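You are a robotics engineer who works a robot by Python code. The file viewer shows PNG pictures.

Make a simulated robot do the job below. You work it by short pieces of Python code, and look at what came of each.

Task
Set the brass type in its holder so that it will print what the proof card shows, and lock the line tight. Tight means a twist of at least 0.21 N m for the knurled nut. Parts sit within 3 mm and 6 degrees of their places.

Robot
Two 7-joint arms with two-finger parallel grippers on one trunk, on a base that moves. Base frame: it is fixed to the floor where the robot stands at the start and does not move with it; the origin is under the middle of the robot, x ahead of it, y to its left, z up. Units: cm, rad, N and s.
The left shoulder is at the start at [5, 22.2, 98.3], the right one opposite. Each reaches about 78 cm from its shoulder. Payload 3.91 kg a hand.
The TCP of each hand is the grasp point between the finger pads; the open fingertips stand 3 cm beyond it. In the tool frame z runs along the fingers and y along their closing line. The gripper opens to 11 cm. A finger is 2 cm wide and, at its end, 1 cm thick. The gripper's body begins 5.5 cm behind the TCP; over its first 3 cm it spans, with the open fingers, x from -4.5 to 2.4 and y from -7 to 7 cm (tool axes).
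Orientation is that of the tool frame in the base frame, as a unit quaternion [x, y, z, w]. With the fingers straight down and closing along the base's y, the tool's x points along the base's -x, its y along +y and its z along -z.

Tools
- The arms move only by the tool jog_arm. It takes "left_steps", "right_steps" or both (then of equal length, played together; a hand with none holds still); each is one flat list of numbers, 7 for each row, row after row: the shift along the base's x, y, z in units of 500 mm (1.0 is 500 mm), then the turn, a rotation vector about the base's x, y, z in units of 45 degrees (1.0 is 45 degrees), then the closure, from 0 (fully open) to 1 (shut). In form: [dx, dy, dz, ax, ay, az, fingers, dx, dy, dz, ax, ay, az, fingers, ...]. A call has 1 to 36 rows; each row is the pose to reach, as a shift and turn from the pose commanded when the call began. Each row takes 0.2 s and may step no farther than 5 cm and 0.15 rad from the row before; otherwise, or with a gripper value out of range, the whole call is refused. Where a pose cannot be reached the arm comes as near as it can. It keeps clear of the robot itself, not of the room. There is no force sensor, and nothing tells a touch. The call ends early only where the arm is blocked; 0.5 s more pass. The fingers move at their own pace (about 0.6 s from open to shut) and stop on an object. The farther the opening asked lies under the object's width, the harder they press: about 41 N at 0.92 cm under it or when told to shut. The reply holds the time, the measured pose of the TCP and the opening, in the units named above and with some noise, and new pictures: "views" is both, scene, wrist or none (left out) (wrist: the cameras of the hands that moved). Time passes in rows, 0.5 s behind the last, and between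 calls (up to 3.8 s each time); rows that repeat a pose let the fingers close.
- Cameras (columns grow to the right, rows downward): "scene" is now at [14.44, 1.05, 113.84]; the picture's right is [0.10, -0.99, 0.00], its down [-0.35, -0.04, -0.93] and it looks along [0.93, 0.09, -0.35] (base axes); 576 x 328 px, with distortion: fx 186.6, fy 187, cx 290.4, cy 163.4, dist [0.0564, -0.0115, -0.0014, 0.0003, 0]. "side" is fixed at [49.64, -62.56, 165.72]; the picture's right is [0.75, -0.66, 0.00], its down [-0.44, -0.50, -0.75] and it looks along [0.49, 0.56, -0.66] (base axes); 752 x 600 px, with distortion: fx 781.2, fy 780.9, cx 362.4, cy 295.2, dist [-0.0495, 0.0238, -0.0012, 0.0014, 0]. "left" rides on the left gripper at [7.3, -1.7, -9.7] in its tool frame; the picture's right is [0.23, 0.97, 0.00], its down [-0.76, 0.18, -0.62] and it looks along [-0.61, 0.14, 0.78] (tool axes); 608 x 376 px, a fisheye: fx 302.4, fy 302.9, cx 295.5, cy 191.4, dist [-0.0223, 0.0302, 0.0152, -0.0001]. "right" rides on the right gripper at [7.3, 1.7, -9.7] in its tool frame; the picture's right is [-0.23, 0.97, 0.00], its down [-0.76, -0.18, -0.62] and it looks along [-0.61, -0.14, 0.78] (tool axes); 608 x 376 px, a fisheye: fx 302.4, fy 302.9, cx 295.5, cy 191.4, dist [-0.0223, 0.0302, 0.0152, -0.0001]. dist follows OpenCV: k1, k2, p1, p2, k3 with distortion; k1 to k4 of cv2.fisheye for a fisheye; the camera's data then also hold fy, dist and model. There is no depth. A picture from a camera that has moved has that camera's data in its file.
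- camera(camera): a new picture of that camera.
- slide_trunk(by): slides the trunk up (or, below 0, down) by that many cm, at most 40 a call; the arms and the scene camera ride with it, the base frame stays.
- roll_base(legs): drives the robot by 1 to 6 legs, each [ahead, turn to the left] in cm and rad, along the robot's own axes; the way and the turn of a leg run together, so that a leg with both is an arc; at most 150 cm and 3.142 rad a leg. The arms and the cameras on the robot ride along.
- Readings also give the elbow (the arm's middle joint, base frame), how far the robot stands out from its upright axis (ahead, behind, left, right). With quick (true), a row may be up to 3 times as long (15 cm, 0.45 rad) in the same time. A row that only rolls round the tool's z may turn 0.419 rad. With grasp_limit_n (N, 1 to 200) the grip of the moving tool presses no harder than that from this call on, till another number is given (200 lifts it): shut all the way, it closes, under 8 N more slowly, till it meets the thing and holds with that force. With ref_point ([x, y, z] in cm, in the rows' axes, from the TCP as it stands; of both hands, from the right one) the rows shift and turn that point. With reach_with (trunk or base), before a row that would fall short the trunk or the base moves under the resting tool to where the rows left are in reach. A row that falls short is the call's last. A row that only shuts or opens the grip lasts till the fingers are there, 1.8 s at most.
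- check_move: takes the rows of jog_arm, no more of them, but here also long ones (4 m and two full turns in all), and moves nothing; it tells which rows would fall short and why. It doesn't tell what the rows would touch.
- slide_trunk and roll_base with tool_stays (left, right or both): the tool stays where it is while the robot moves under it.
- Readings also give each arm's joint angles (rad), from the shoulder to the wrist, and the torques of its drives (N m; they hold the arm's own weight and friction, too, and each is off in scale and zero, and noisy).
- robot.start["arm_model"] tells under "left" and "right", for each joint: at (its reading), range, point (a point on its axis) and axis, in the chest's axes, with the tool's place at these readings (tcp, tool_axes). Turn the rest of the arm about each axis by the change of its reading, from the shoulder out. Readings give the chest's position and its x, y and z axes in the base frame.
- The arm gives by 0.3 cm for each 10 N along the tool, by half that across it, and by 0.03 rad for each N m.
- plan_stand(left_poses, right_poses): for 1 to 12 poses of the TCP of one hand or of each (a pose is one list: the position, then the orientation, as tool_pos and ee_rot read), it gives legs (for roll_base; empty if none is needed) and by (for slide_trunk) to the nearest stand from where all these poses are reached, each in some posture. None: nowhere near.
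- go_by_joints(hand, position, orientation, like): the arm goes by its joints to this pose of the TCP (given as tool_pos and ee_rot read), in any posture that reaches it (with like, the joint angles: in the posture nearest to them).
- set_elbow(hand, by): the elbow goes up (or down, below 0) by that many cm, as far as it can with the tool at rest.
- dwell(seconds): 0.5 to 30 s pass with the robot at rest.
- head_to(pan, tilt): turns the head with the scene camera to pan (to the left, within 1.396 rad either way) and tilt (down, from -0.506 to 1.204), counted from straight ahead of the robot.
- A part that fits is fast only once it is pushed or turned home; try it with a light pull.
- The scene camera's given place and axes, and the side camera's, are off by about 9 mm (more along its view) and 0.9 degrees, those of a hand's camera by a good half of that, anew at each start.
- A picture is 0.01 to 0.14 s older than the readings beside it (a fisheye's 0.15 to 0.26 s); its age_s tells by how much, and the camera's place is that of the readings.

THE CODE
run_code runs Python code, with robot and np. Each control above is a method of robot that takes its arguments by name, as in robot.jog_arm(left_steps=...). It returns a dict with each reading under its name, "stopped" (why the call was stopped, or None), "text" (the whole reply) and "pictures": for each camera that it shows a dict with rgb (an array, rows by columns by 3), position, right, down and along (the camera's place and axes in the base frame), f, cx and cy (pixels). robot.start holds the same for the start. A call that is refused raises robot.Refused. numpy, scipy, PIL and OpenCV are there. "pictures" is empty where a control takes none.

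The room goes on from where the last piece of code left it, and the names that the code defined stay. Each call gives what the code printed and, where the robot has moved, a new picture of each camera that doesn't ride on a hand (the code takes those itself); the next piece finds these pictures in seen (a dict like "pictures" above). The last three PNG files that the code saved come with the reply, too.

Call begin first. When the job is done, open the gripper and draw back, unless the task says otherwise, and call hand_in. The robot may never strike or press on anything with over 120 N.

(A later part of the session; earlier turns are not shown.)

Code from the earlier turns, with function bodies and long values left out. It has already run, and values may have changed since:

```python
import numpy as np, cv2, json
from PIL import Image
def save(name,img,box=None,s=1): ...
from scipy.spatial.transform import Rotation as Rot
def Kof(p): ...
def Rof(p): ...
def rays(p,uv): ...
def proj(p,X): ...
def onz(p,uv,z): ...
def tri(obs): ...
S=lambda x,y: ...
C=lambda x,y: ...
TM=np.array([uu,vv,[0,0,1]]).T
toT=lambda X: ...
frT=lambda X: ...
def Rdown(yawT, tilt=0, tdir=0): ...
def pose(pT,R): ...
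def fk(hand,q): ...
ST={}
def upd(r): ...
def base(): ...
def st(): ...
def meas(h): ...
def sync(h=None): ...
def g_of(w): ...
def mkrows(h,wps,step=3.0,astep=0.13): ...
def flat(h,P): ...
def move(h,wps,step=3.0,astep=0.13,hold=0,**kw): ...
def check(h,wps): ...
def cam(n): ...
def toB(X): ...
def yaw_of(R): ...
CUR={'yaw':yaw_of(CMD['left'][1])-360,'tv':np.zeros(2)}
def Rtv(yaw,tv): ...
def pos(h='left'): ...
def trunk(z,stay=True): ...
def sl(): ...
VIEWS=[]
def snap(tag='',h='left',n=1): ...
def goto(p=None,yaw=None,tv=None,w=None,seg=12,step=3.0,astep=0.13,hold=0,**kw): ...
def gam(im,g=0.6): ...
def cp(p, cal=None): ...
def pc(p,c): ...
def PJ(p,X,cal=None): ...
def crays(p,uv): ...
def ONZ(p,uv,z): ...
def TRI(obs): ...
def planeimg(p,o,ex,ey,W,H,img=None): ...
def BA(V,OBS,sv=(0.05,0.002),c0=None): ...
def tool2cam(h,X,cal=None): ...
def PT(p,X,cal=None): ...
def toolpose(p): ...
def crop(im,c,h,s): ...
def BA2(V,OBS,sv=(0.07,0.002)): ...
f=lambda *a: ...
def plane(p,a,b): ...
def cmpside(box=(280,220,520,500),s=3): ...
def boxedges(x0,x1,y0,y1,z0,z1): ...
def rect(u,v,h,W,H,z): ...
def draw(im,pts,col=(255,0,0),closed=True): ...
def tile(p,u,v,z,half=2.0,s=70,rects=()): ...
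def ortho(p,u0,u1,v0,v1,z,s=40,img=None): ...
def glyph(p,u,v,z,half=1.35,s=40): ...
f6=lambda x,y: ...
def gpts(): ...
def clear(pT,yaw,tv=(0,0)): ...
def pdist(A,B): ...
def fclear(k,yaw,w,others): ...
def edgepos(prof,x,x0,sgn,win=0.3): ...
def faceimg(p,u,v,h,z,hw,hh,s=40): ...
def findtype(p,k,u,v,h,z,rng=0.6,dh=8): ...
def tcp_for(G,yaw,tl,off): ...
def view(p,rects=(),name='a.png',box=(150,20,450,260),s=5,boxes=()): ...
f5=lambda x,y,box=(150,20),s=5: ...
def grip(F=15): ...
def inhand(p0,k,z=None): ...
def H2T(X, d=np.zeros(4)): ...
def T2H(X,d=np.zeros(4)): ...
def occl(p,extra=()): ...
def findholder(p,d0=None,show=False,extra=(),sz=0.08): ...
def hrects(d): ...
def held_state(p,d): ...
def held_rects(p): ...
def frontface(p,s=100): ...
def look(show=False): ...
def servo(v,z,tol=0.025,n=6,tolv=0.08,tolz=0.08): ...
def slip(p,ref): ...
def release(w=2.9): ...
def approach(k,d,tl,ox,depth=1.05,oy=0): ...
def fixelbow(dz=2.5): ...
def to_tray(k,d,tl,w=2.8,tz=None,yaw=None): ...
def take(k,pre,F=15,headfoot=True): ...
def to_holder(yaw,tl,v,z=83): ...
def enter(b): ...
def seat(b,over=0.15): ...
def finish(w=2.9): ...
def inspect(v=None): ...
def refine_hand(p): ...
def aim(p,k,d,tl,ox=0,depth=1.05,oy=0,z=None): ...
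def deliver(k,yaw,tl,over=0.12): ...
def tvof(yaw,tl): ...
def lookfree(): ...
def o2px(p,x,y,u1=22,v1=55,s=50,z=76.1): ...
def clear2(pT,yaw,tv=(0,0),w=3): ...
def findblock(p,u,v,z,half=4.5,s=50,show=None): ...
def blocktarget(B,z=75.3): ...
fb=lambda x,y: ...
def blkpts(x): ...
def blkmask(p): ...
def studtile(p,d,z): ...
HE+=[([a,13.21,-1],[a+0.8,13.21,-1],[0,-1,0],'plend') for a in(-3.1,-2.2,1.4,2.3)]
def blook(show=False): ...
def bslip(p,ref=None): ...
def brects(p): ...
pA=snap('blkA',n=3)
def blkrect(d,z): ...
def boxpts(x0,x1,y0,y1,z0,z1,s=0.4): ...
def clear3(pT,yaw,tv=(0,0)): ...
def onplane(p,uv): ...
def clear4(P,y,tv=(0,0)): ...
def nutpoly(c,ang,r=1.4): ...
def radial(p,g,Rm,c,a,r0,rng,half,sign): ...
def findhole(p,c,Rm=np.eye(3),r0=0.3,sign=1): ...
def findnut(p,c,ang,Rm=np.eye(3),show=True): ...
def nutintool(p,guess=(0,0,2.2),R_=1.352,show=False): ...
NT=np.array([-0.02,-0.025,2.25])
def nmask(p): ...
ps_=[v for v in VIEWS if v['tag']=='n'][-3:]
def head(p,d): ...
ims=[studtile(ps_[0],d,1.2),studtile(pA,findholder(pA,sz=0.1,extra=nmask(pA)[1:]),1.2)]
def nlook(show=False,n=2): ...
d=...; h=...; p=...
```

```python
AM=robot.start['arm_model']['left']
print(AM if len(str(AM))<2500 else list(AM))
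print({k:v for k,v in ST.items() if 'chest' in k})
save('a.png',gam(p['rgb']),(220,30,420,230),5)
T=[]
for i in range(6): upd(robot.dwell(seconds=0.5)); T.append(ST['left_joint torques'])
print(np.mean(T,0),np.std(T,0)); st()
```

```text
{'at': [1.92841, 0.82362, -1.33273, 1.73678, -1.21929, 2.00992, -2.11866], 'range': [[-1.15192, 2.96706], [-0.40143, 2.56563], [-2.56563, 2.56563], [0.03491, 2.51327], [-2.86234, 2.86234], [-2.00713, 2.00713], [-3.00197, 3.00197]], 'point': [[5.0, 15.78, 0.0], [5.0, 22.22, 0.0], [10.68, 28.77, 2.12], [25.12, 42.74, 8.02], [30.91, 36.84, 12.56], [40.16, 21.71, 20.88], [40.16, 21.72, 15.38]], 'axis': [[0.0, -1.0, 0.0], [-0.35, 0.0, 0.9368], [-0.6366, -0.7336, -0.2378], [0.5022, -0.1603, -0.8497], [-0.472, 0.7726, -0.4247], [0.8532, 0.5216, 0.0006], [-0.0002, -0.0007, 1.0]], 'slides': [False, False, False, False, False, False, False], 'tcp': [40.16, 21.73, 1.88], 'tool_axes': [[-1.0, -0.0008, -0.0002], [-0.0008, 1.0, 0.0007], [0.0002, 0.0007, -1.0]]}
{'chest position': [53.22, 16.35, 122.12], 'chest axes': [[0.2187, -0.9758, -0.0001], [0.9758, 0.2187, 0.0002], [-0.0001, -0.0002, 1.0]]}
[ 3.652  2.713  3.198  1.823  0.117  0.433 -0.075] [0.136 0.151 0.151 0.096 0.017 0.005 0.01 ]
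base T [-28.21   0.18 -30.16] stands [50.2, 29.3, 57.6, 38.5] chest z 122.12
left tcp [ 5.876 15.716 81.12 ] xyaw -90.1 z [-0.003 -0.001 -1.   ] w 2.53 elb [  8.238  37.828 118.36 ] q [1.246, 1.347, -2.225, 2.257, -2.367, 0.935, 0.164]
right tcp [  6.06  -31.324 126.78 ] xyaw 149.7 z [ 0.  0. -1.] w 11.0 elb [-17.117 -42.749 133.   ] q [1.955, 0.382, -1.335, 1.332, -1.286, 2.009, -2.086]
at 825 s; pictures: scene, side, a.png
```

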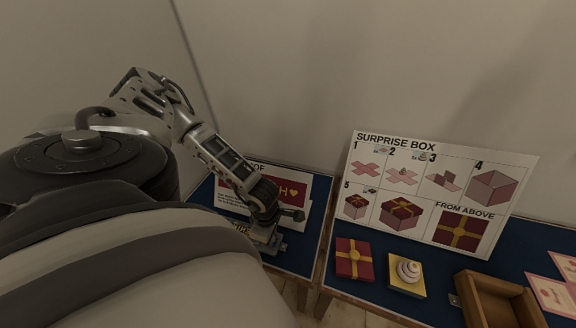

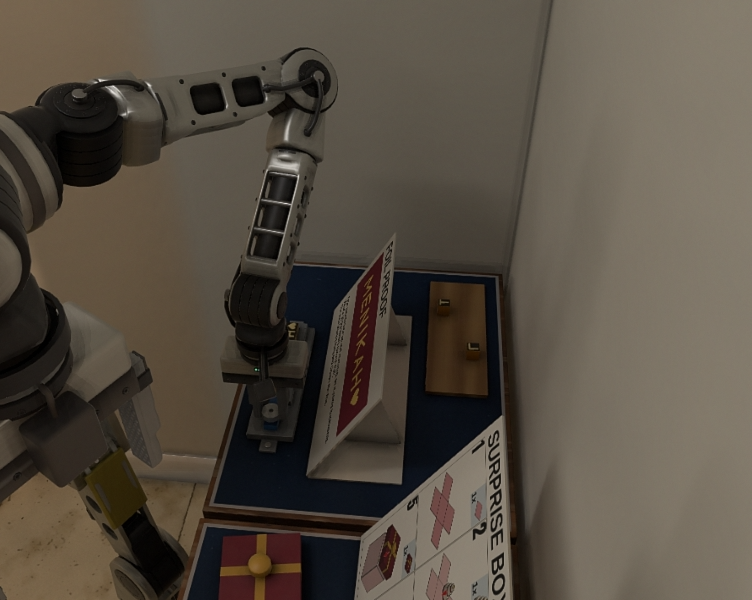

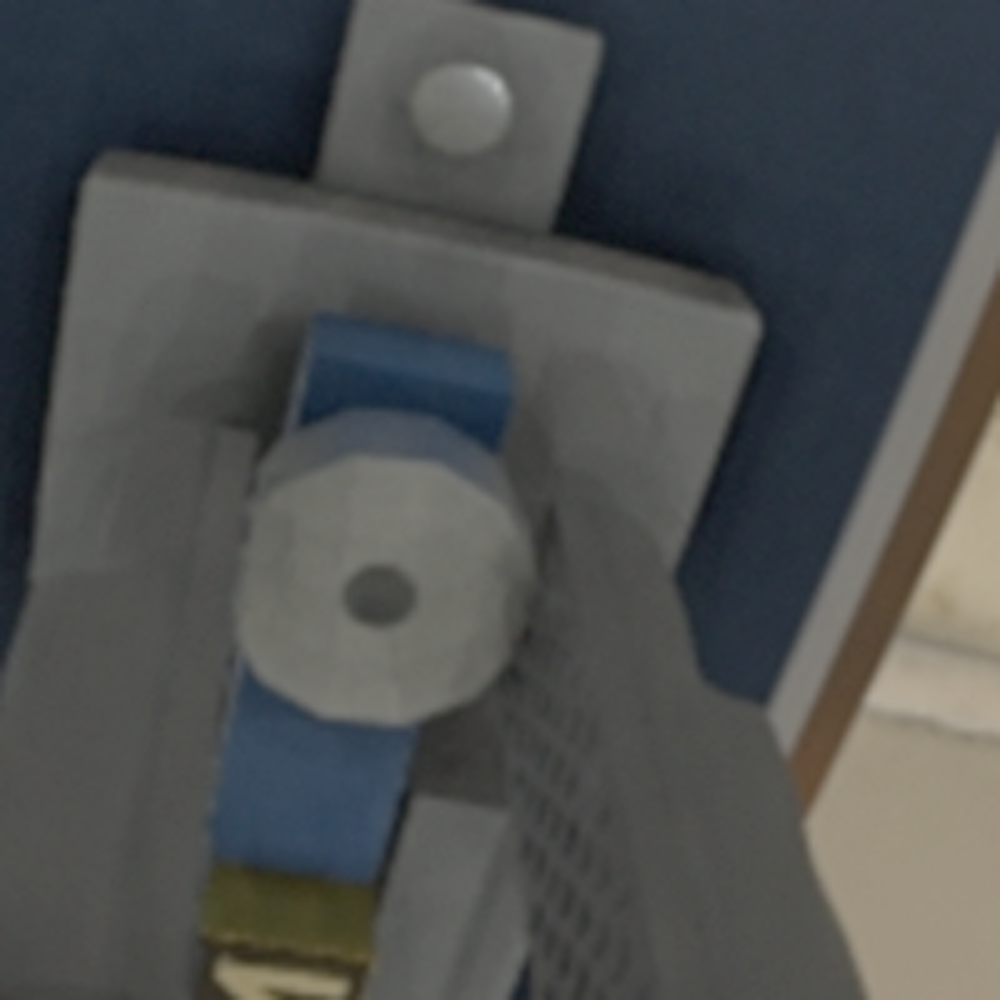

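```python
def jac(q=None):
    q=np.array(ST['left_joint angles'] if q is None else q); dq=q-np.array(AM['at']); R=np.eye(3); t=np.zeros(3); P=[];Ax=[]
    for i in range(7):
        a=np.array(AM['axis'][i]); o=np.array(AM['point'][i]); P.append(R@o+t); Ax.append(R@a)
        Ri=Rot.from_rotvec(a*dq[i]).as_matrix(); t=R@(o-Ri@o)+t; R=R@Ri
    tcp=R@np.array(AM['tcp'])+t; Rt=R@np.array(AM['tool_axes']).T; C=np.array(ST['chest axes']).T; W=TM.T@C
    tip=tcp+Rt@[0,0,2.8]
    J=np.array([np.r_[W@np.cross(a,(tip-o)/100),W@a] for a,o in zip(Ax,P)])
    return J,toT(C@tcp+np.array(ST['chest position']))
J,tc_=jac(); print(tc_); print(J)
SIG=np.array([.3,.35,.25,.2,.05,.03,.03])
def force(tq,t0):
    J,_=jac(); A_=J[:,[0,1,2,5]]/SIG[:,None]; x=np.linalg.lstsq(A_,-(np.array(tq)-t0)/SIG,rcond=None)[0]; return x
T0=np.array([4.35,2.0,4.2,2.35,-0.02,-0.08,-0.06])
print('force on hand (u,v,z), Mz',force(np.mean(T,0),T0))
```

```text
[ 5.726 15.663 81.161]
[[ 0.378 -0.221  0.165 -0.504 -0.863 -0.   ]
 [ 0.082  0.295  0.026  0.276 -0.161  0.948]
 [ 0.323 -0.282  0.144 -0.673 -0.736  0.071]
 [-0.337 -0.241  0.155 -0.636  0.528 -0.563]
 [-0.173  0.029  0.     0.135  0.794  0.592]
 [ 0.036  0.215 -0.     0.986 -0.167 -0.001]
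 [ 0.    -0.    -0.     0.002  0.001  1.   ]]
force on hand (u,v,z), Mz [ 0.428 -2.465  0.562  0.015]
at 825 s; pictures: none, as the robot has not moved
```

```python
def tq(n=3):
    T=[]
    for i in range(n): upd(robot.dwell(seconds=0.5)); T.append(ST['left_joint torques'])
    return np.mean(T,0)
for z in(80.92,80.78,80.64):
    goto((5.735,15.78,z),step=0.1); p,d,h=nlook(); f=force(tq(2),T0); print('   F',f,ST['left_gripper_width'])
    if f[2]>3.0: break
save('a.png',gam(p['rgb']),(220,30,420,230),5)
```

```text
nut bottom [ 0.019 15.75   0.803] | cmd [ 5.735 15.78  80.92 ] yaw -90 hole in tool [ 0.049 -0.037] tq [3.29, 2.53, 3.1, 1.68, 0.12, 0.23, -0.05]
   F [ 0.748 -1.736  3.286 -0.002] 2.53
at 827 s; pictures: scene, side, a.png
```

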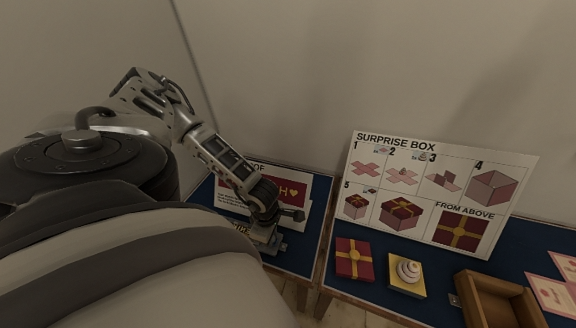

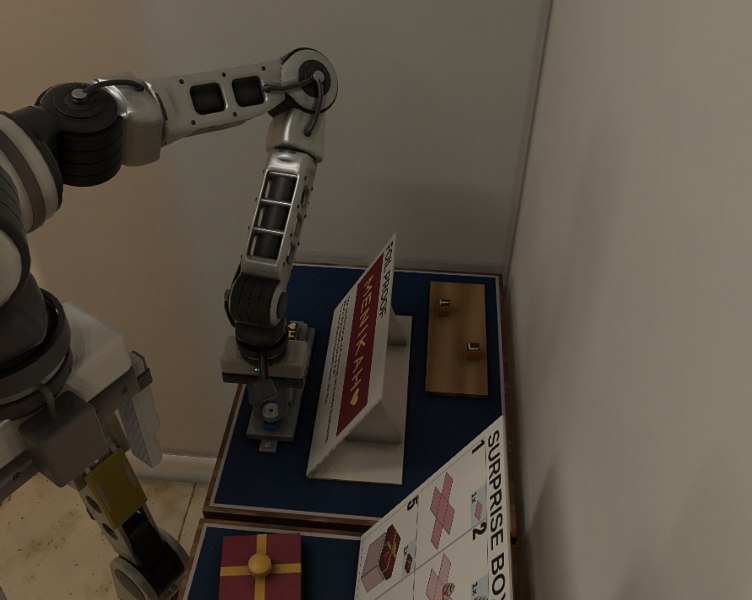

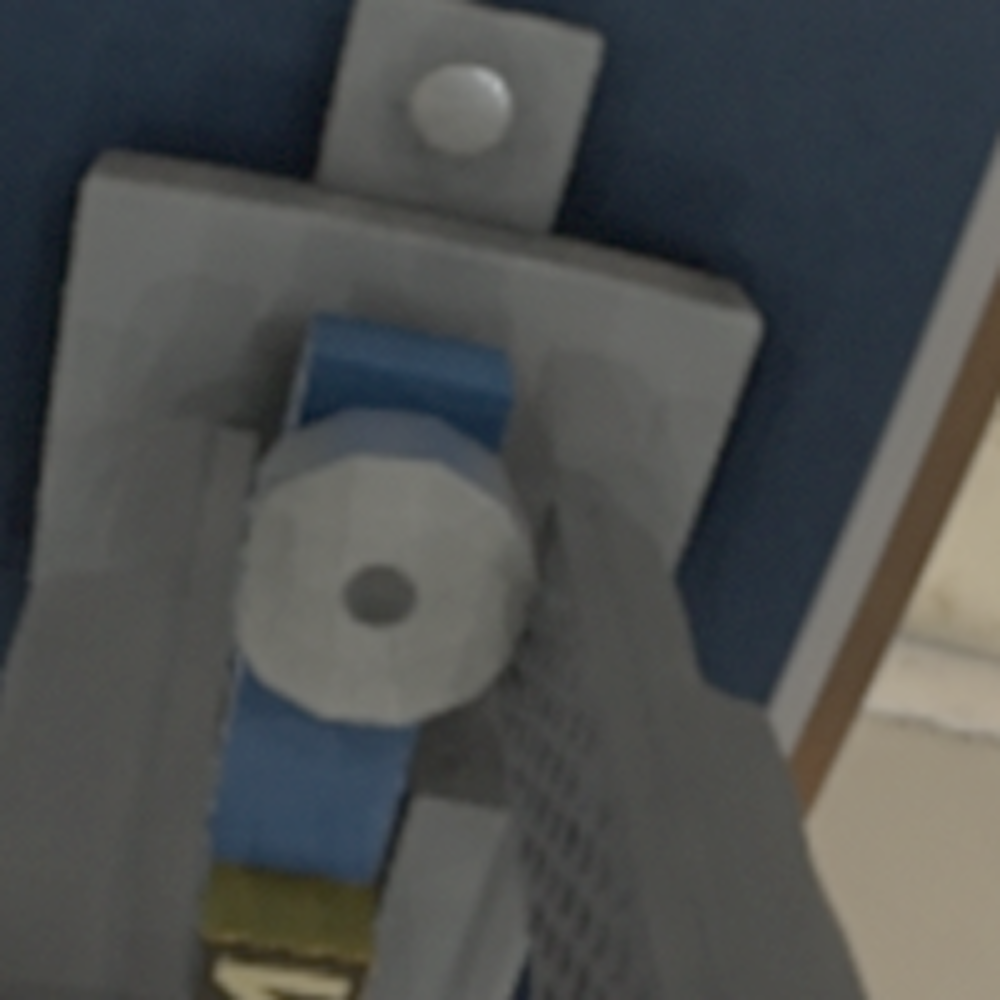

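```python
for y in(-120,-150,-180,-210):
    goto((5.745,15.76,pos()[2]-0.012),yaw=y,astep=0.13); t_=tq(2); print(y,t_,'F',force(t_,T0),'w',ST['left_gripper_width'],'z',toT(ST['left_tool_pos']),'q7',ST['left_joint angles'][6])
p=snap('n2',n=2); print(nutintool(p)); st()
save('a.png',gam(p['rgb']),(200,30,420,230),5)
```

```text
-120 [ 4.305  2.405  4.18   0.995 -0.32   0.15  -0.085] F [-1.837 -0.777  3.328  0.021] w 2.53 z [ 5.848 15.729 81.11 ] q7 -0.363
-150 [ 3.94   2.94   4.07   1.255 -0.195  0.05  -0.1  ] F [-1.074 -0.478  3.504  0.029] w 2.53 z [ 5.624 15.855 81.07 ] q7 -0.902
-180 [ 4.05   1.795  4.12   2.025 -0.1   -0.38  -0.08 ] F [-0.188  1.405  3.855  0.017] w 2.53 z [ 5.609 15.883 81.05 ] q7 -1.415
-210 [ 4.43   2.04   4.385  1.495 -0.315 -0.125 -0.055] F [-1.564  0.435  3.091 -0.003] w 2.53 z [ 5.629 15.919 81.04 ] q7 -1.948
(array([ 0.041, -0.036,  2.2  ]), array([ 0.052, -0.021,  2.2  ]), np.float64(1.325411943674462), array([-0.088, -0.004,  2.427]), np.float64(0.3150209056998461))
base T [-28.21   0.18 -30.16] stands [50.1, 29.3, 57.6, 38.5] chest z 122.07
left tcp [ 5.629 15.919 81.04 ] xyaw 150.0 z [-0.002  0.002 -1.   ] w 2.53 elb [  7.744  38.192 118.08 ] q [1.178, 1.361, -2.15, 2.258, -2.363, 0.949, -1.95]
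right tcp [  6.104 -31.365 126.85 ] xyaw 149.7 z [ 0.  0. -1.] w 11.0 elb [-17.19  -42.681 133.25 ] q [1.957, 0.382, -1.335, 1.33, -1.286, 2.011, -2.086]
at 838 s; pictures: scene, side, a.png
```

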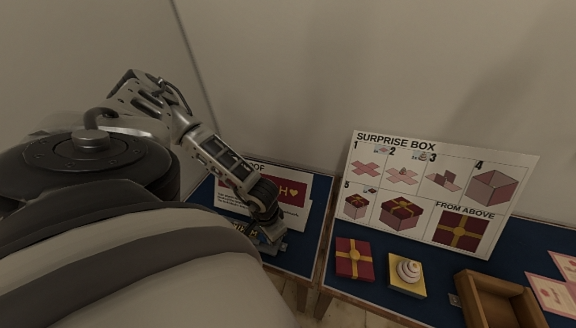

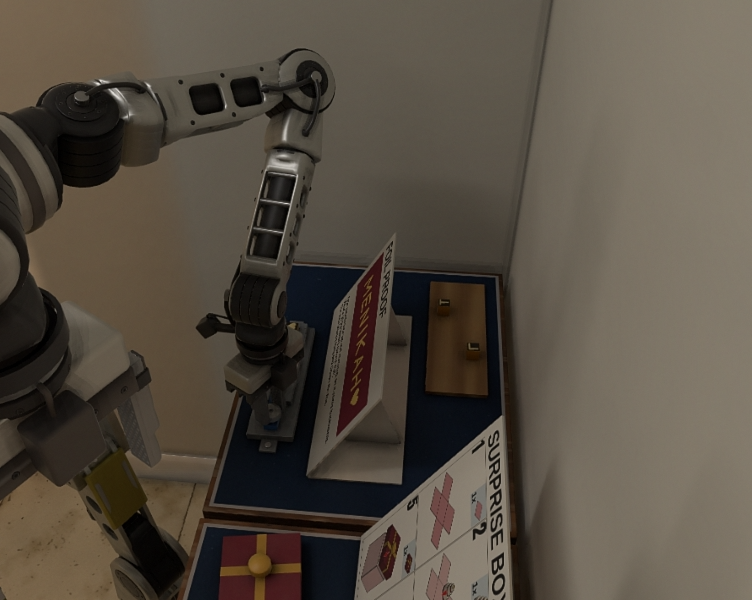

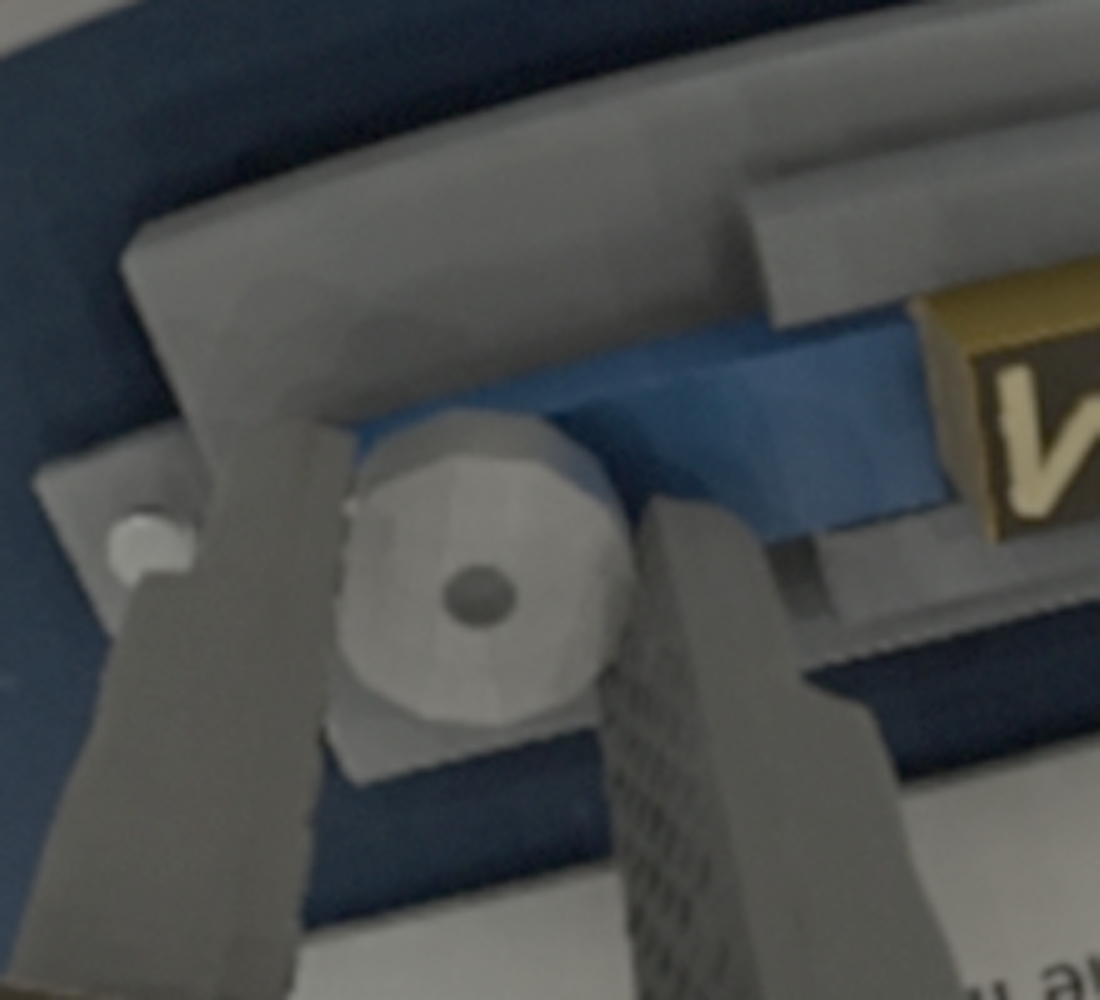

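```python
goto((5.72,15.78,80.86),yaw=-240); t_=tq(2); print(t_,force(t_,T0),toT(ST['left_tool_pos']))
goto((None,None,81.1),step=0.1); t_=tq(2); print(t_,force(t_,T0),toT(ST['left_tool_pos']))
goto((None,None,81.3),step=0.1); t_=tq(2); print(t_,force(t_,T0),toT(ST['left_tool_pos']))
goto((None,None,81.05),step=0.1); t_=tq(2); print(t_,force(t_,T0),toT(ST['left_tool_pos'])); st()
```

```text
[ 3.715  1.29   3.515  1.72  -0.105 -0.455 -0.07 ] [-0.089  1.727  7.031  0.014] [ 5.803 15.975 80.97 ]
[ 5.62   1.46   5.47   2.94  -0.215 -0.445 -0.05 ] [-0.885  1.855 -2.997 -0.011] [ 5.803 15.975 80.97 ]
[ 6.195  1.76   6.12   3.305 -0.275 -0.42  -0.065] [-1.236  1.793 -6.283  0.001] [ 5.81  15.982 80.97 ]
[ 5.95   1.91   5.935  3.02  -0.3   -0.6   -0.065] [-1.278  2.602 -3.458 -0.003] [ 5.803 15.975 80.97 ]
base T [-28.21   0.18 -30.16] stands [50.1, 29.3, 57.7, 38.4] chest z 122.02
left tcp [ 5.803 15.975 80.97 ] xyaw 119.7 z [ 0.     0.002 -1.   ] w 2.53 elb [  7.979  38.342 118.36 ] q [1.208, 1.358, -2.185, 2.26, -2.374, 0.946, -2.461]
right tcp [  6.152 -31.328 126.84 ] xyaw 149.7 z [ 0.  0. -1.] w 11.0 elb [-17.054 -42.535 133.2  ] q [1.957, 0.382, -1.335, 1.33, -1.286, 2.011, -2.086]
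at 845 s; pictures: scene, side
```

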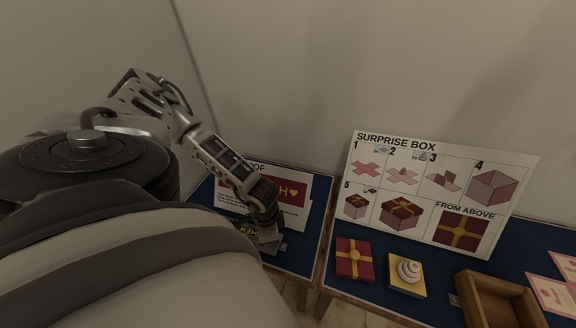

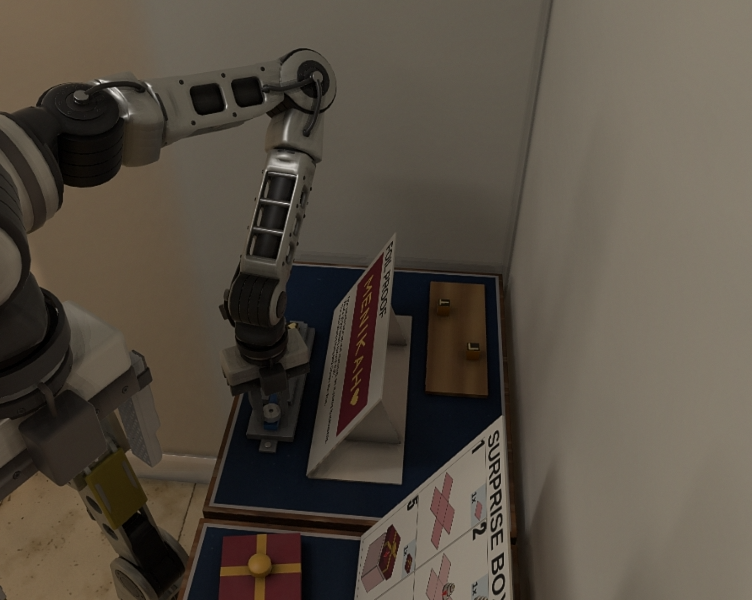

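```python
def nutz(show=False):
    p=snap('nz',n=2); d=findholder(p,sz=0.15,extra=nmask(p)); Rt,t=toolpose(p)
    c,r=findhole(p,t+Rt@[0,-0.03,2.25]); R,tc=cp(p); a=T2H(tc,d)[0]; b=T2H(c,d)[0]
    k=((np.array([0.0,15.80])-a[:2])@(b-a)[:2])/((b-a)[:2]@(b-a)[:2]); X=a+k*(b-a); tip=T2H(t+Rt@[0,0,3],d)[0]
    print('  nut top',X,'tip',tip,'cmd',pos(),'tq',ST['left_joint torques']); 
    if show: save('a.png',gam(p['rgb']),(220,30,420,230),5)
    return X[2],tip,p
for p in [v for v in VIEWS if v['tag']=='n'][-1:]:
    d=findholder(p,sz=0.15,extra=nmask(p)); Rt,t=toolpose(p); c,r=findhole(p,t+Rt@[0,-0.03,2.25]); R,tc=cp(p); a=T2H(tc,d)[0]; b=T2H(c,d)[0]
    k=((np.array([0.0,15.80])-a[:2])@(b-a)[:2])/((b-a)[:2]@(b-a)[:2]); print('before',a+k*(b-a))
goto((5.72,15.8,80.98)); release(3.7)
goto(yaw=-90,astep=0.3)
zt,tip,p=nutz(True)
print(clear4([5.72,15.8,80.5],0),clear4([5.72,15.8,80.5],15),clear4([5.72,15.8,80.5],30))
```

```text
before [ 0.   15.8   1.64]
  nut top [ 0.005 15.801  1.607] tip [-0.002 15.799  0.982] cmd [ 5.72 15.8  80.98] tq [4.0, 3.92, 4.21, 2.6, 0.01, -0.09, -0.09]
(np.float64(33.5), np.float64(3.95), [10.4, -2.1, -10.0], np.float64(3.95)) (np.float64(33.1), np.float64(4.58), [10.1, -1.2, -9.7], np.float64(4.58)) (np.float64(31.4), np.float64(5.67), [10.0, -0.9, -9.8], np.float64(5.67))
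at 851 s; pictures: scene, side, a.png
```

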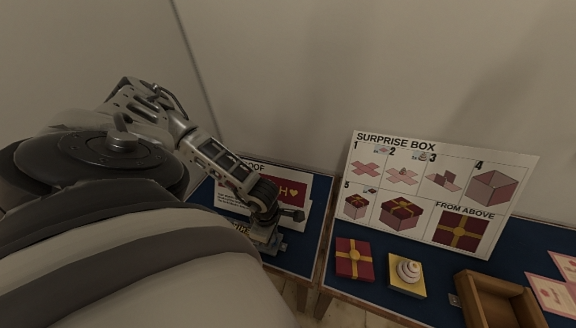

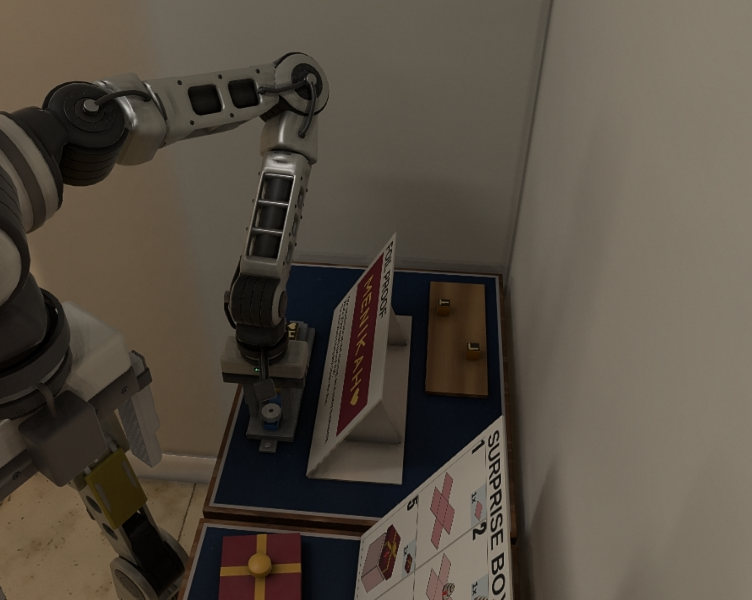

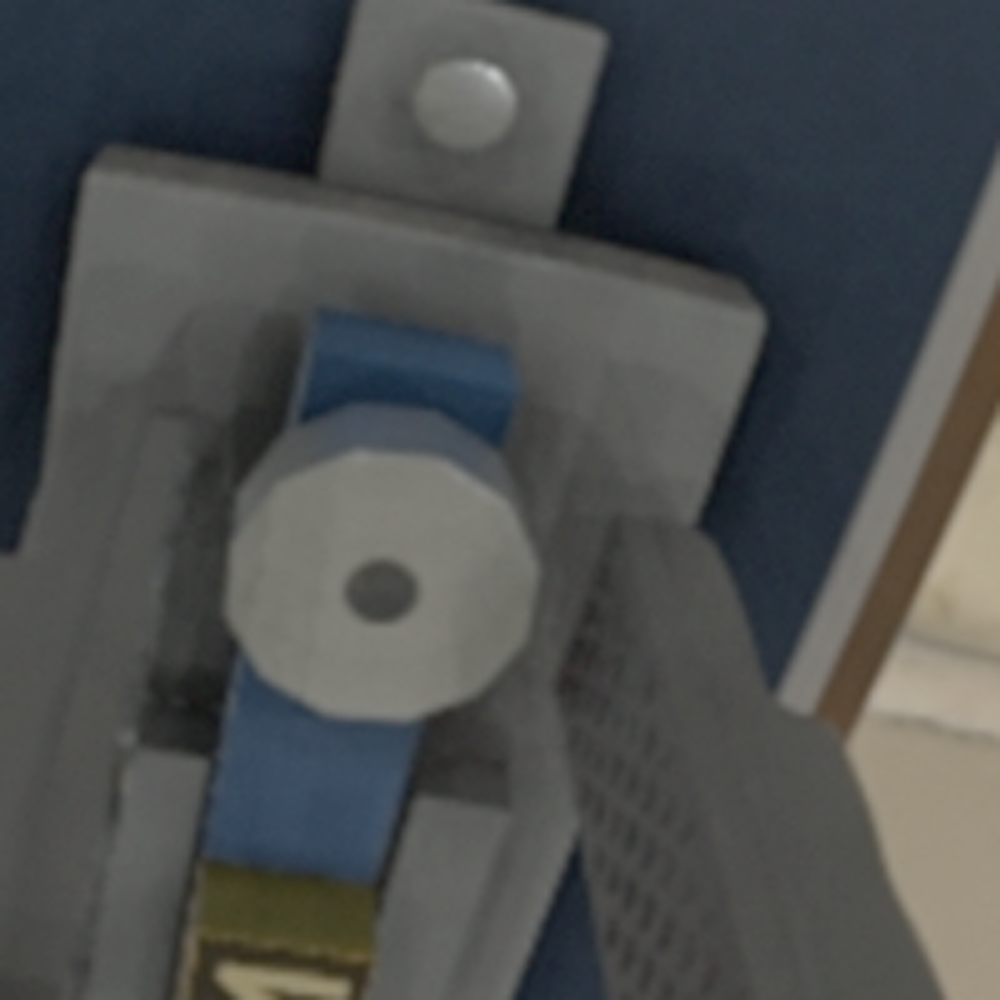

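```python
CX,CY=5.725,15.80; TURN=150.; LOG=[(TURN,zt)]
def stroke(ztop,y0=30,y1=-240,pitch=0.1,chunk=90,lim=0.12):
    global TURN
    zc=80.98-0.98+ztop-0.78
    goto((CX,CY,max(zc,80.22)),yaw=y0,astep=0.25); fixelbow(-3)
    goto(w=0,grasp_limit_n=15); upd(robot.dwell(seconds=0.5)); t0=tq(2); w=ST['left_gripper_width']; y=y0; out=[]
    while y>y1:
        dy=min(chunk,y-y1); y-=dy; zc-=pitch*dy/360
        goto((CX,CY,max(zc-0.03,80.2)),yaw=y,astep=0.15); TURN+=dy; t_=np.array(ST['left_joint torques']); f=force(t_,t0); out.append((y,round(t_[6],2),np.round(f[:3],1).tolist(),ST['left_gripper_width']))
        if abs(t_[6]+0.06)>lim: print('torque!'); break
    print('w',w,out)
    release(3.7); goto(yaw=-90,astep=0.25)
    zt,tip,p=nutz(True); LOG.append((TURN,zt)); print('  turned',TURN,'elbow',toT(ST['left_elbow']))
    return zt
zt=stroke(zt)
zt=stroke(zt)
```

```text
w 2.55 [(-60, np.float64(-0.09), [0.4, 1.0, 1.4], 2.55), (-150, np.float64(-0.04), [-0.3, 0.7, 0.9], 2.55), (-240, np.float64(-0.12), [0.6, 1.1, 3.2], 2.55)]
  nut top [ 0.011 15.803  1.51 ] tip [-0.055 15.807  0.719] cmd [ 5.725 15.8   80.722] tq [4.23, 4.02, 4.14, 2.46, -0.01, -0.07, -0.04]
  turned 420.0 elbow [  6.779  39.035 116.83 ]
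w 2.56 [(-60, np.float64(-0.08), [0.2, 0.4, -0.1], 2.56), (-150, np.float64(-0.11), [0.6, 1.2, 2.9], 2.56), (-240, np.float64(-0.11), [0.7, 0.1, 1.2], 2.56)]
  nut top [-0.    15.8    1.437] tip [-0.024 15.807  0.593] cmd [ 5.725 15.8   80.625] tq [4.19, 4.56, 4.2, 2.54, 0.0, -0.08, -0.04]
  turned 690.0 elbow [  6.564  38.921 116.71 ]
at 892 s; pictures: scene, side, a.png
```

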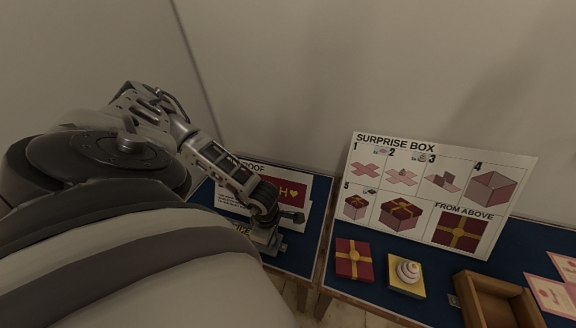

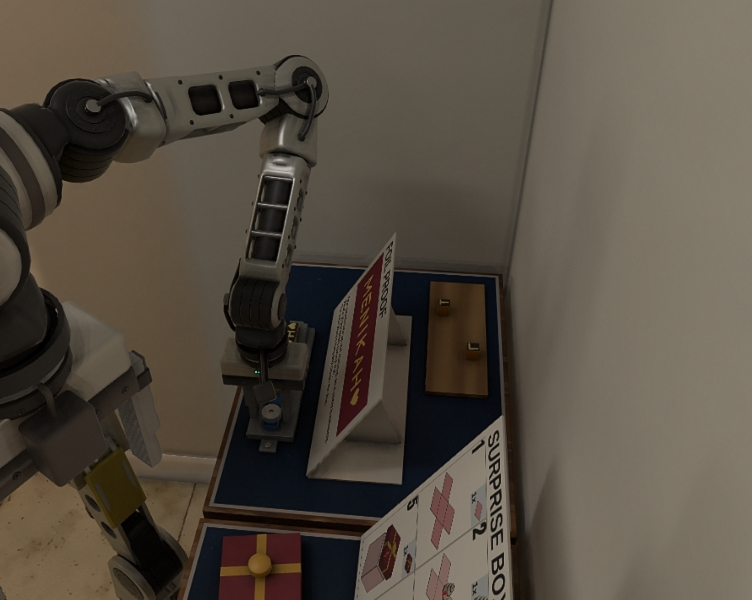

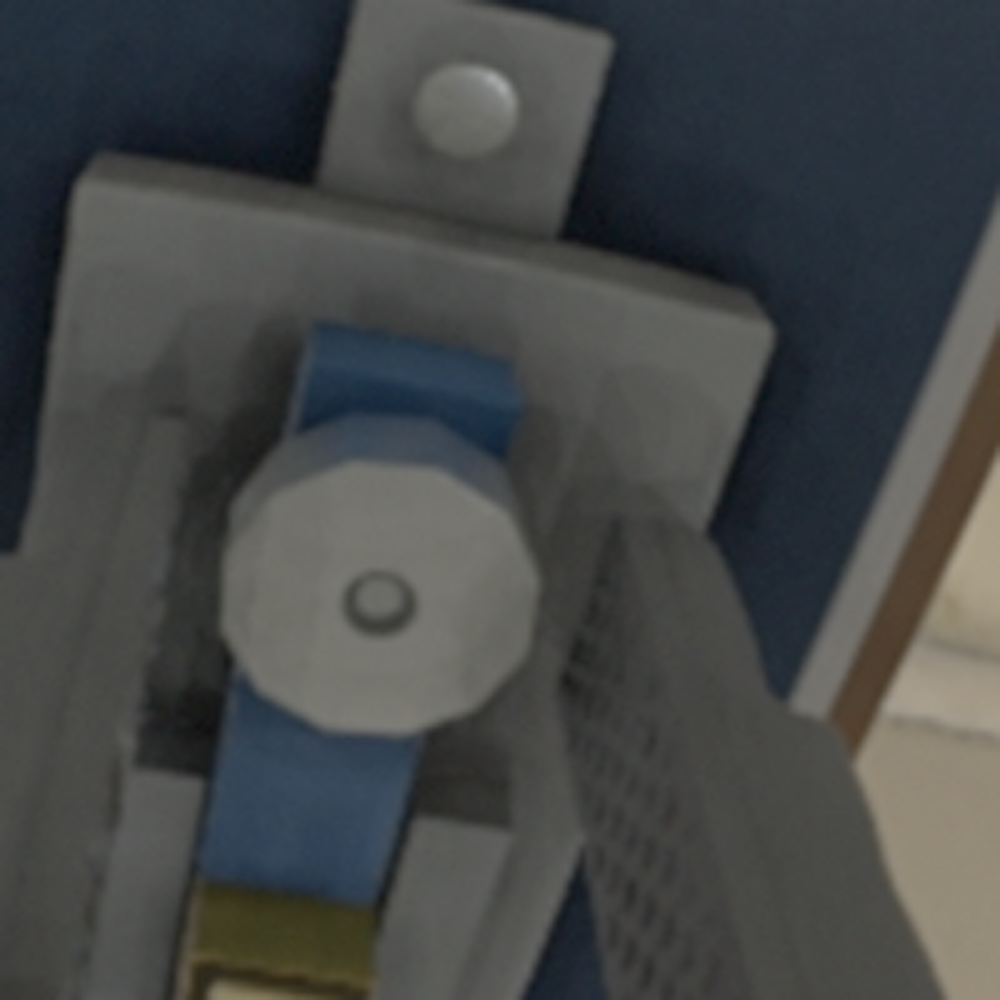

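```python
def nutz(show=False):
    p=snap('nz',n=2); d=findholder(p,sz=0.15,extra=nmask(p)); Rt,t=toolpose(p)
    Rm=Rt@np.diag([1,-1,-1.]); c,r=findnut(p,t+Rt@[0,-0.03,2.2],0,Rm,False); R,tc=cp(p); a=T2H(tc,d)[0]; b=T2H(c,d)[0]
    k=((np.array([0.0,15.80])-a[:2])@(b-a)[:2])/((b-a)[:2]@(b-a)[:2]); X=a+k*(b-a); tip=T2H(t+Rt@[0,0,3],d)[0]
    print('  nut top',X,'r %.3f'%(r*k),'tip',tip,'cmd',pos(),'tq',ST['left_joint torques']); 
    if show: save('a.png',gam(p['rgb']),(220,30,420,230),5)
    return X[2],tip,p
def stroke(ztop,y0=30,y1=-240,pitch=0.1,chunk=45,lim=0.12,F=15):
    global TURN
    zc=80.0+ztop-0.75
    goto((CX,CY,max(zc,80.25)),yaw=y0,astep=0.25); fixelbow(-3)
    goto(w=0,grasp_limit_n=F); upd(robot.dwell(seconds=0.5)); t0=tq(2); w=ST['left_gripper_width']; y=y0; out=[]; hit=False
    while y>y1:
        dy=min(chunk,y-y1); y-=dy; zc-=pitch*dy/360
        goto((CX,CY,max(zc-0.02,80.22)),yaw=y,astep=0.15); TURN+=dy; t_=np.array(ST['left_joint torques']); f=force(t_,t0); out.append((y,float(t_[6]),round(float(f[2]),1),ST['left_gripper_width']))
        if abs(t_[6]+0.06)>lim: print('torque!'); hit=True; break
    print('w',w,out)
    if hit: return None
    release(3.7); goto(yaw=-90,astep=0.25)
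    zt,tip,p=nutz(True); LOG.append((TURN,zt)); print('  turned',TURN,'elbow',toT(ST['left_elbow']))
    return zt
zt,_,_=nutz()
for i in range(3):
    z2=stroke(zt)
    if z2 is None: break
    zt=z2
```

```text
nut top [ 0.005 15.801  1.464] r 1.358 tip [-0.015 15.821  0.591] cmd [ 5.725 15.8   80.625] tq [3.91, 4.38, 4.11, 2.53, -0.01, -0.11, -0.08]
w 2.54 [(-15, -0.1, 0.1, 2.54), (-60, -0.09, -0.8, 2.54), (-105, -0.09, -0.7, 2.54), (-150, -0.08, -0.6, 2.54), (-195, -0.09, -1.0, 2.54), (-240, -0.04, -9.5, 2.54)]
  nut top [ 0.009 15.802  1.381] r 1.362 tip [-0.005 15.808  0.602] cmd [ 5.725 15.8   80.619] tq [4.18, 3.96, 4.3, 2.63, 0.01, -0.09, -0.08]
  turned 960.0 elbow [  6.861  38.74  116.53 ]
w 2.55 [(-15, -0.08, 3.0, 2.55), (-60, -0.13, 2.9, 2.55), (-105, -0.08, 1.5, 2.55), (-150, -0.06, 5.4, 2.55), (-195, -0.11, -0.8, 2.55), (-240, -0.1, 2.8, 2.55)]
  nut top [ 0.01  15.802  1.303] r 1.364 tip [-0.021 15.824  0.559] cmd [ 5.725 15.8   80.536] tq [3.94, 3.92, 4.21, 2.32, -0.02, -0.08, -0.06]
  turned 1230.0 elbow [  6.748  39.118 116.61 ]
torque!
w 2.54 [(-15, -0.11, 2.8, 2.54), (-60, -0.09, 3.5, 2.54), (-105, -0.13, -1.0, 2.54), (-150, -0.15, -0.8, 2.54), (-195, -0.27, -0.9, 2.54)]
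at 953 s; pictures: scene, side, a.png
```

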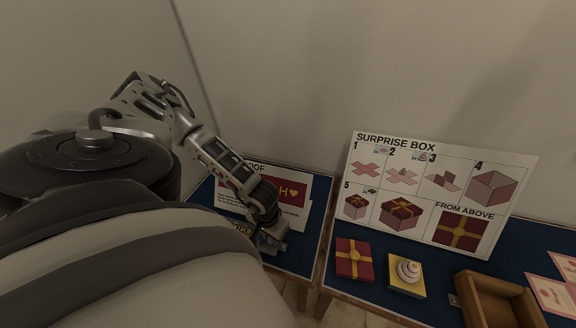

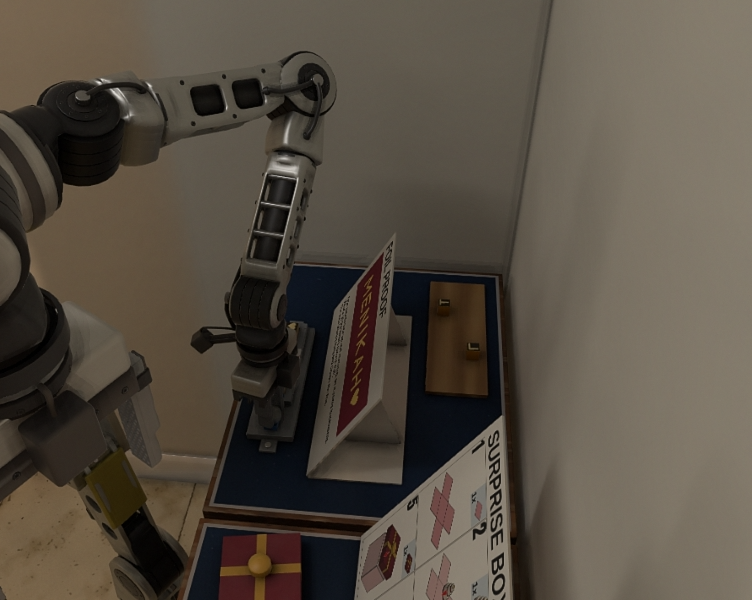

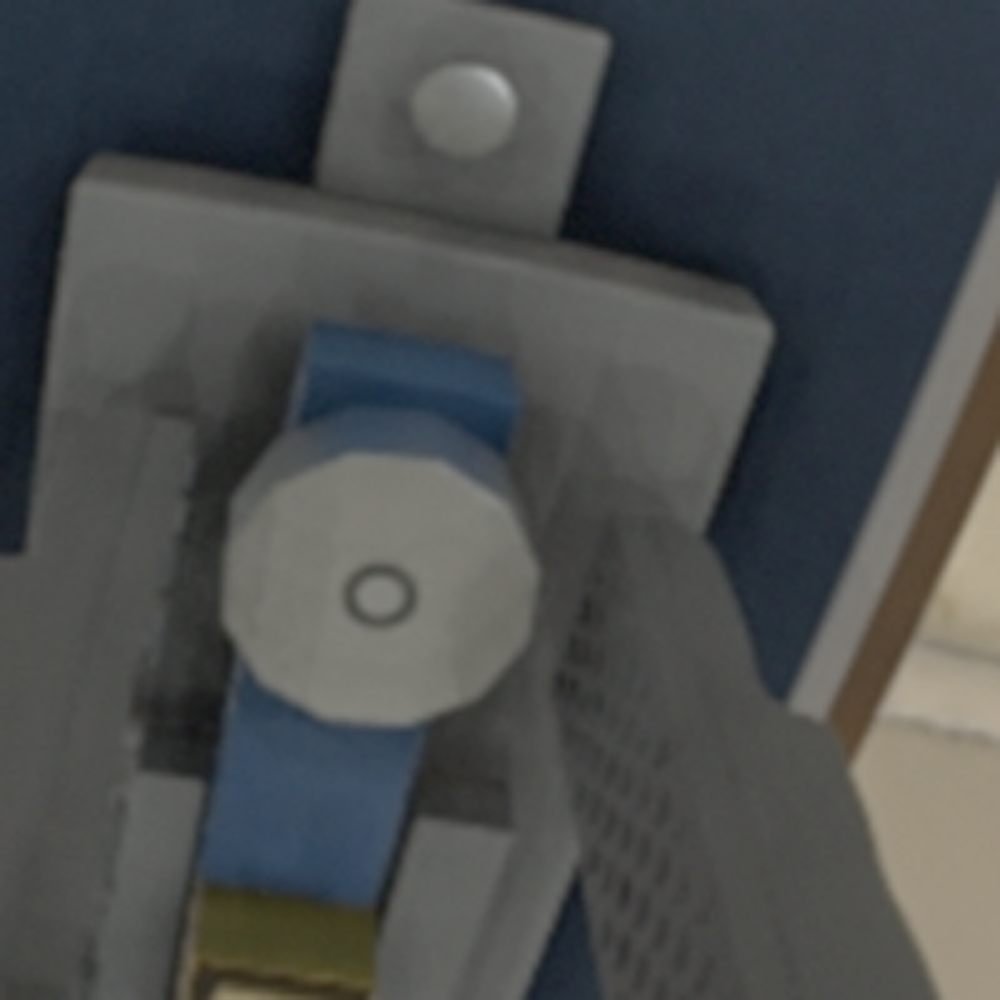

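```python
t_=tq(5); print(t_); st()
p=snap('seat',n=3); 
save('a.png',gam(p['rgb']),(220,70,380,200),7)
ps=cam('side'); save('b.png',gam(ps['rgb']),(225,360,325,460),9)
```

```text
[ 4.32   2.524  4.038  2.314 -0.058 -0.048 -0.152]
base T [-28.21   0.18 -30.16] stands [50.1, 29.3, 57.5, 38.5] chest z 122.16
left tcp [ 5.789 15.783 80.58 ] xyaw 165.0 z [ 0.002 -0.001 -1.   ] w 2.54 elb [  8.049  37.977 117.75 ] q [1.152, 1.347, -2.143, 2.239, -2.384, 0.935, -1.67]
right tcp [  6.184 -31.44  126.79 ] xyaw 149.7 z [ 0.  0. -1.] w 11.0 elb [-17.228 -42.605 132.72 ] q [1.953, 0.386, -1.335, 1.335, -1.286, 2.007, -2.084]
at 957 s; pictures: scene, side, a.png, b.png
```

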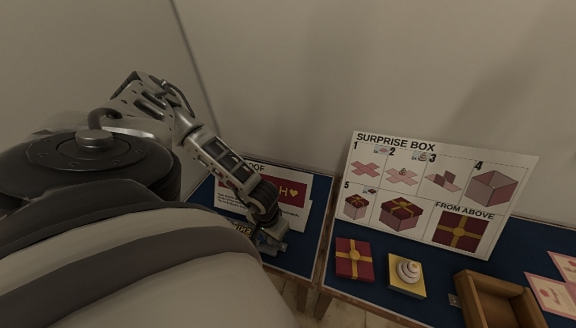

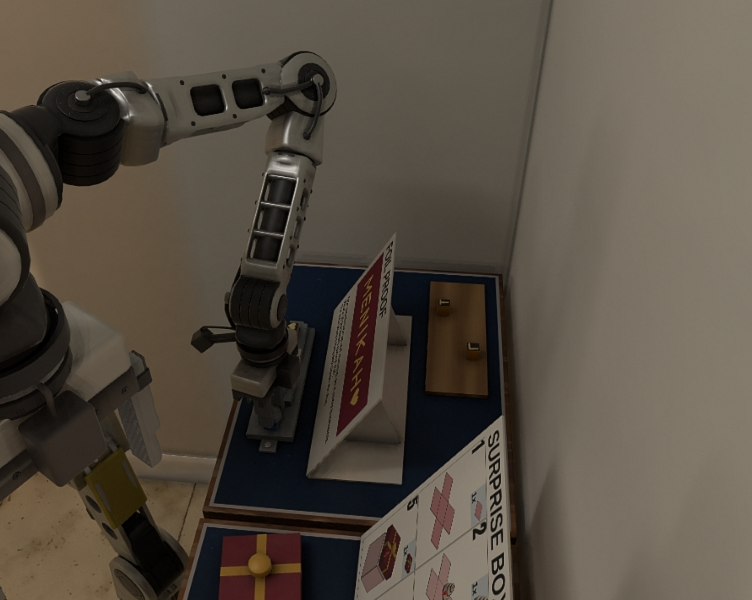

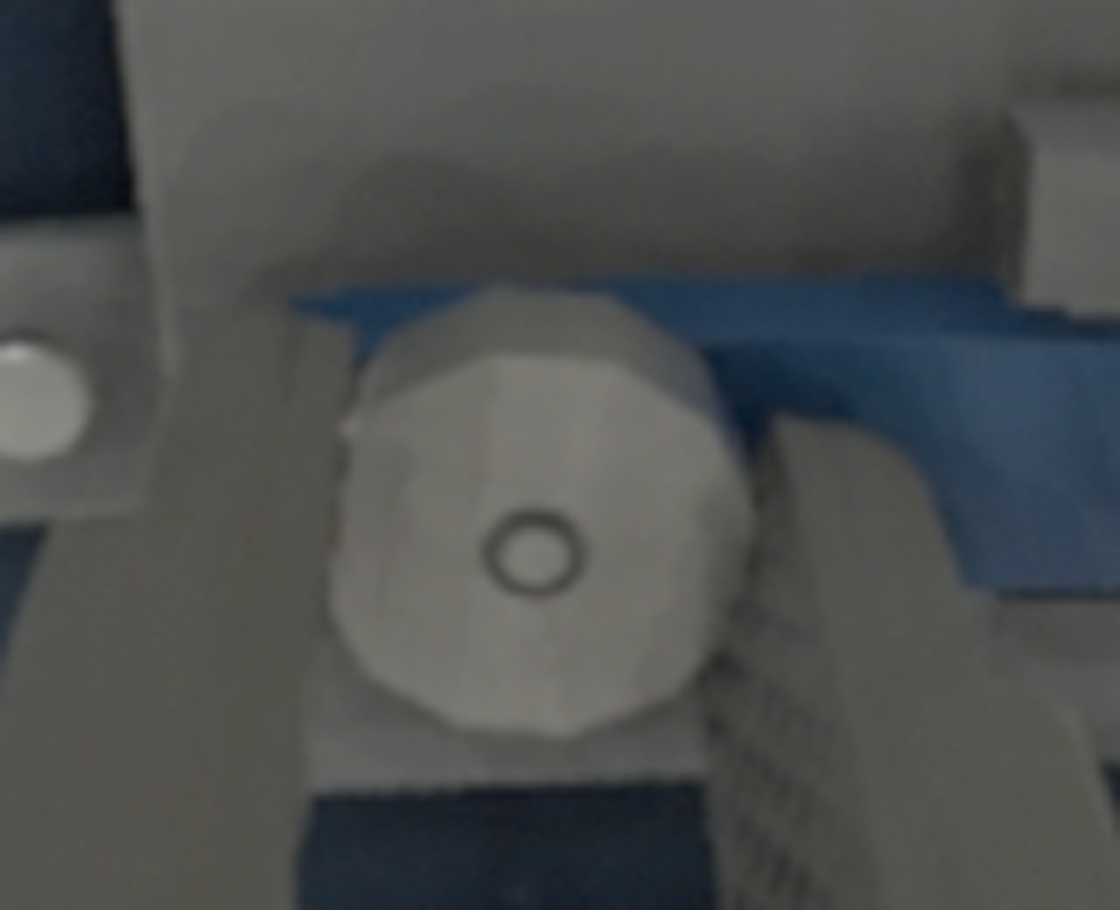

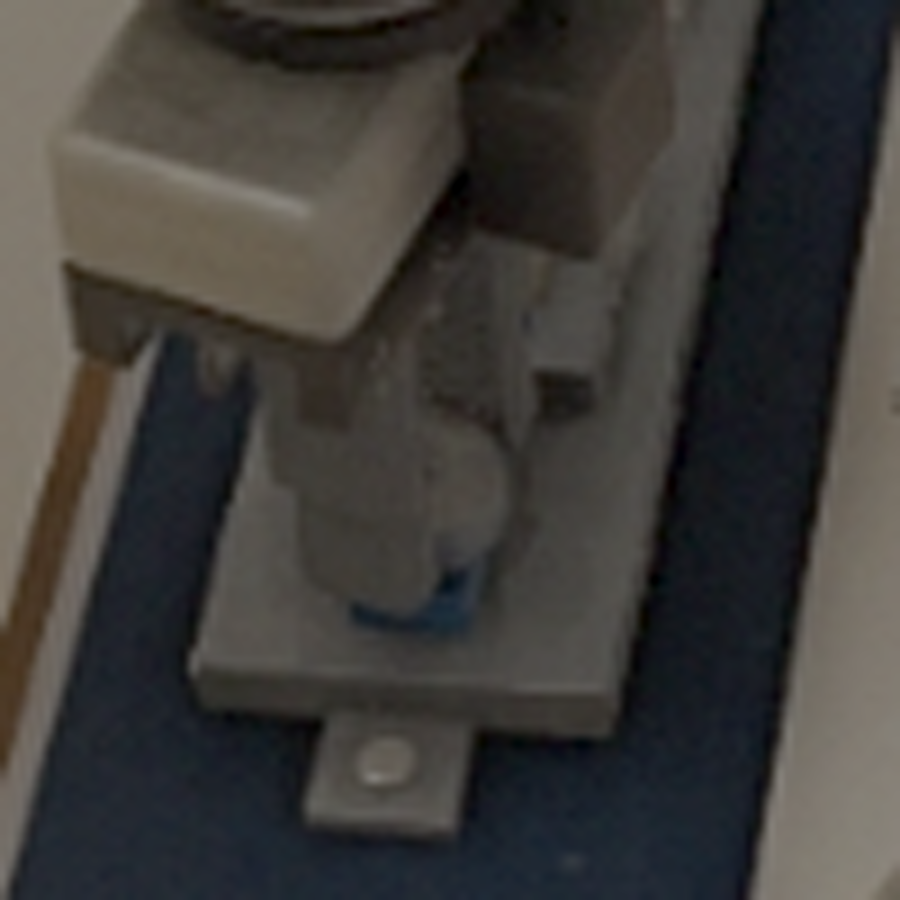

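```python
pS=p; Rt,t=toolpose(pS); R,tc=cp(pS)
def px(x,y): return [220+(x+.5)/7-.5,70+(y+.5)/7-.5]
def atu(uv,u):
    dd=(crays(pS,[uv])@R.T)[0]; return tc+dd*(u-tc[0])/dd[0]
# block near top edge, near bottom edge, far top edge
n1=px(850,341); n2=px(850,279); f1=px(1040,596); n1b=px(1040,338)
for zt_ in(77.0,77.07,77.15):
    a=ONZ(pS,[n1b,f1,n1],zt_); print(zt_,a[:,:2].round(2).tolist(),'width',(a[1,0]-a[0,0]).round(3))
    uc=(a[0,0]+a[1,0])/2; print('  block bottom',atu(n2,a[2,0])[2]-zt_,' hole z',atu(px(535,553),uc)[2]-zt_,' nut near top',atu(px(540,355),uc-1.37)[2]-zt_,' near bottom',atu(px(540,287),uc-1.37)[2]-zt_,'far top',atu(px(530,736),uc+1.38)[2]-zt_)
print(t)
```

```text
77.0 [[5.04, 19.34], [7.07, 19.52], [5.06, 18.05]] width 2.031
  block bottom -1.051726796774517  hole z 0.9698960230009561  nut near top 0.9167015240916498  near bottom -0.14549728635321912 far top 1.0396473062299947
77.07 [[5.01, 19.32], [7.03, 19.5], [5.03, 18.04]] width 2.019
  block bottom -1.0459157099027152  hole z 0.9645370742097299  nut near top 0.927905554929012  near bottom -0.12695387827984916 far top 1.0231130243822406
77.15 [[4.97, 19.3], [6.98, 19.48], [4.99, 18.02]] width 2.007
  block bottom -1.039274467763505  hole z 0.9584125613054795  nut near top 0.9407101616002791  near bottom -0.10576141191026522 far top 1.0042167022704973
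[ 5.888 15.94  80.566]
at 957 s; pictures: none, as the robot has not moved
```

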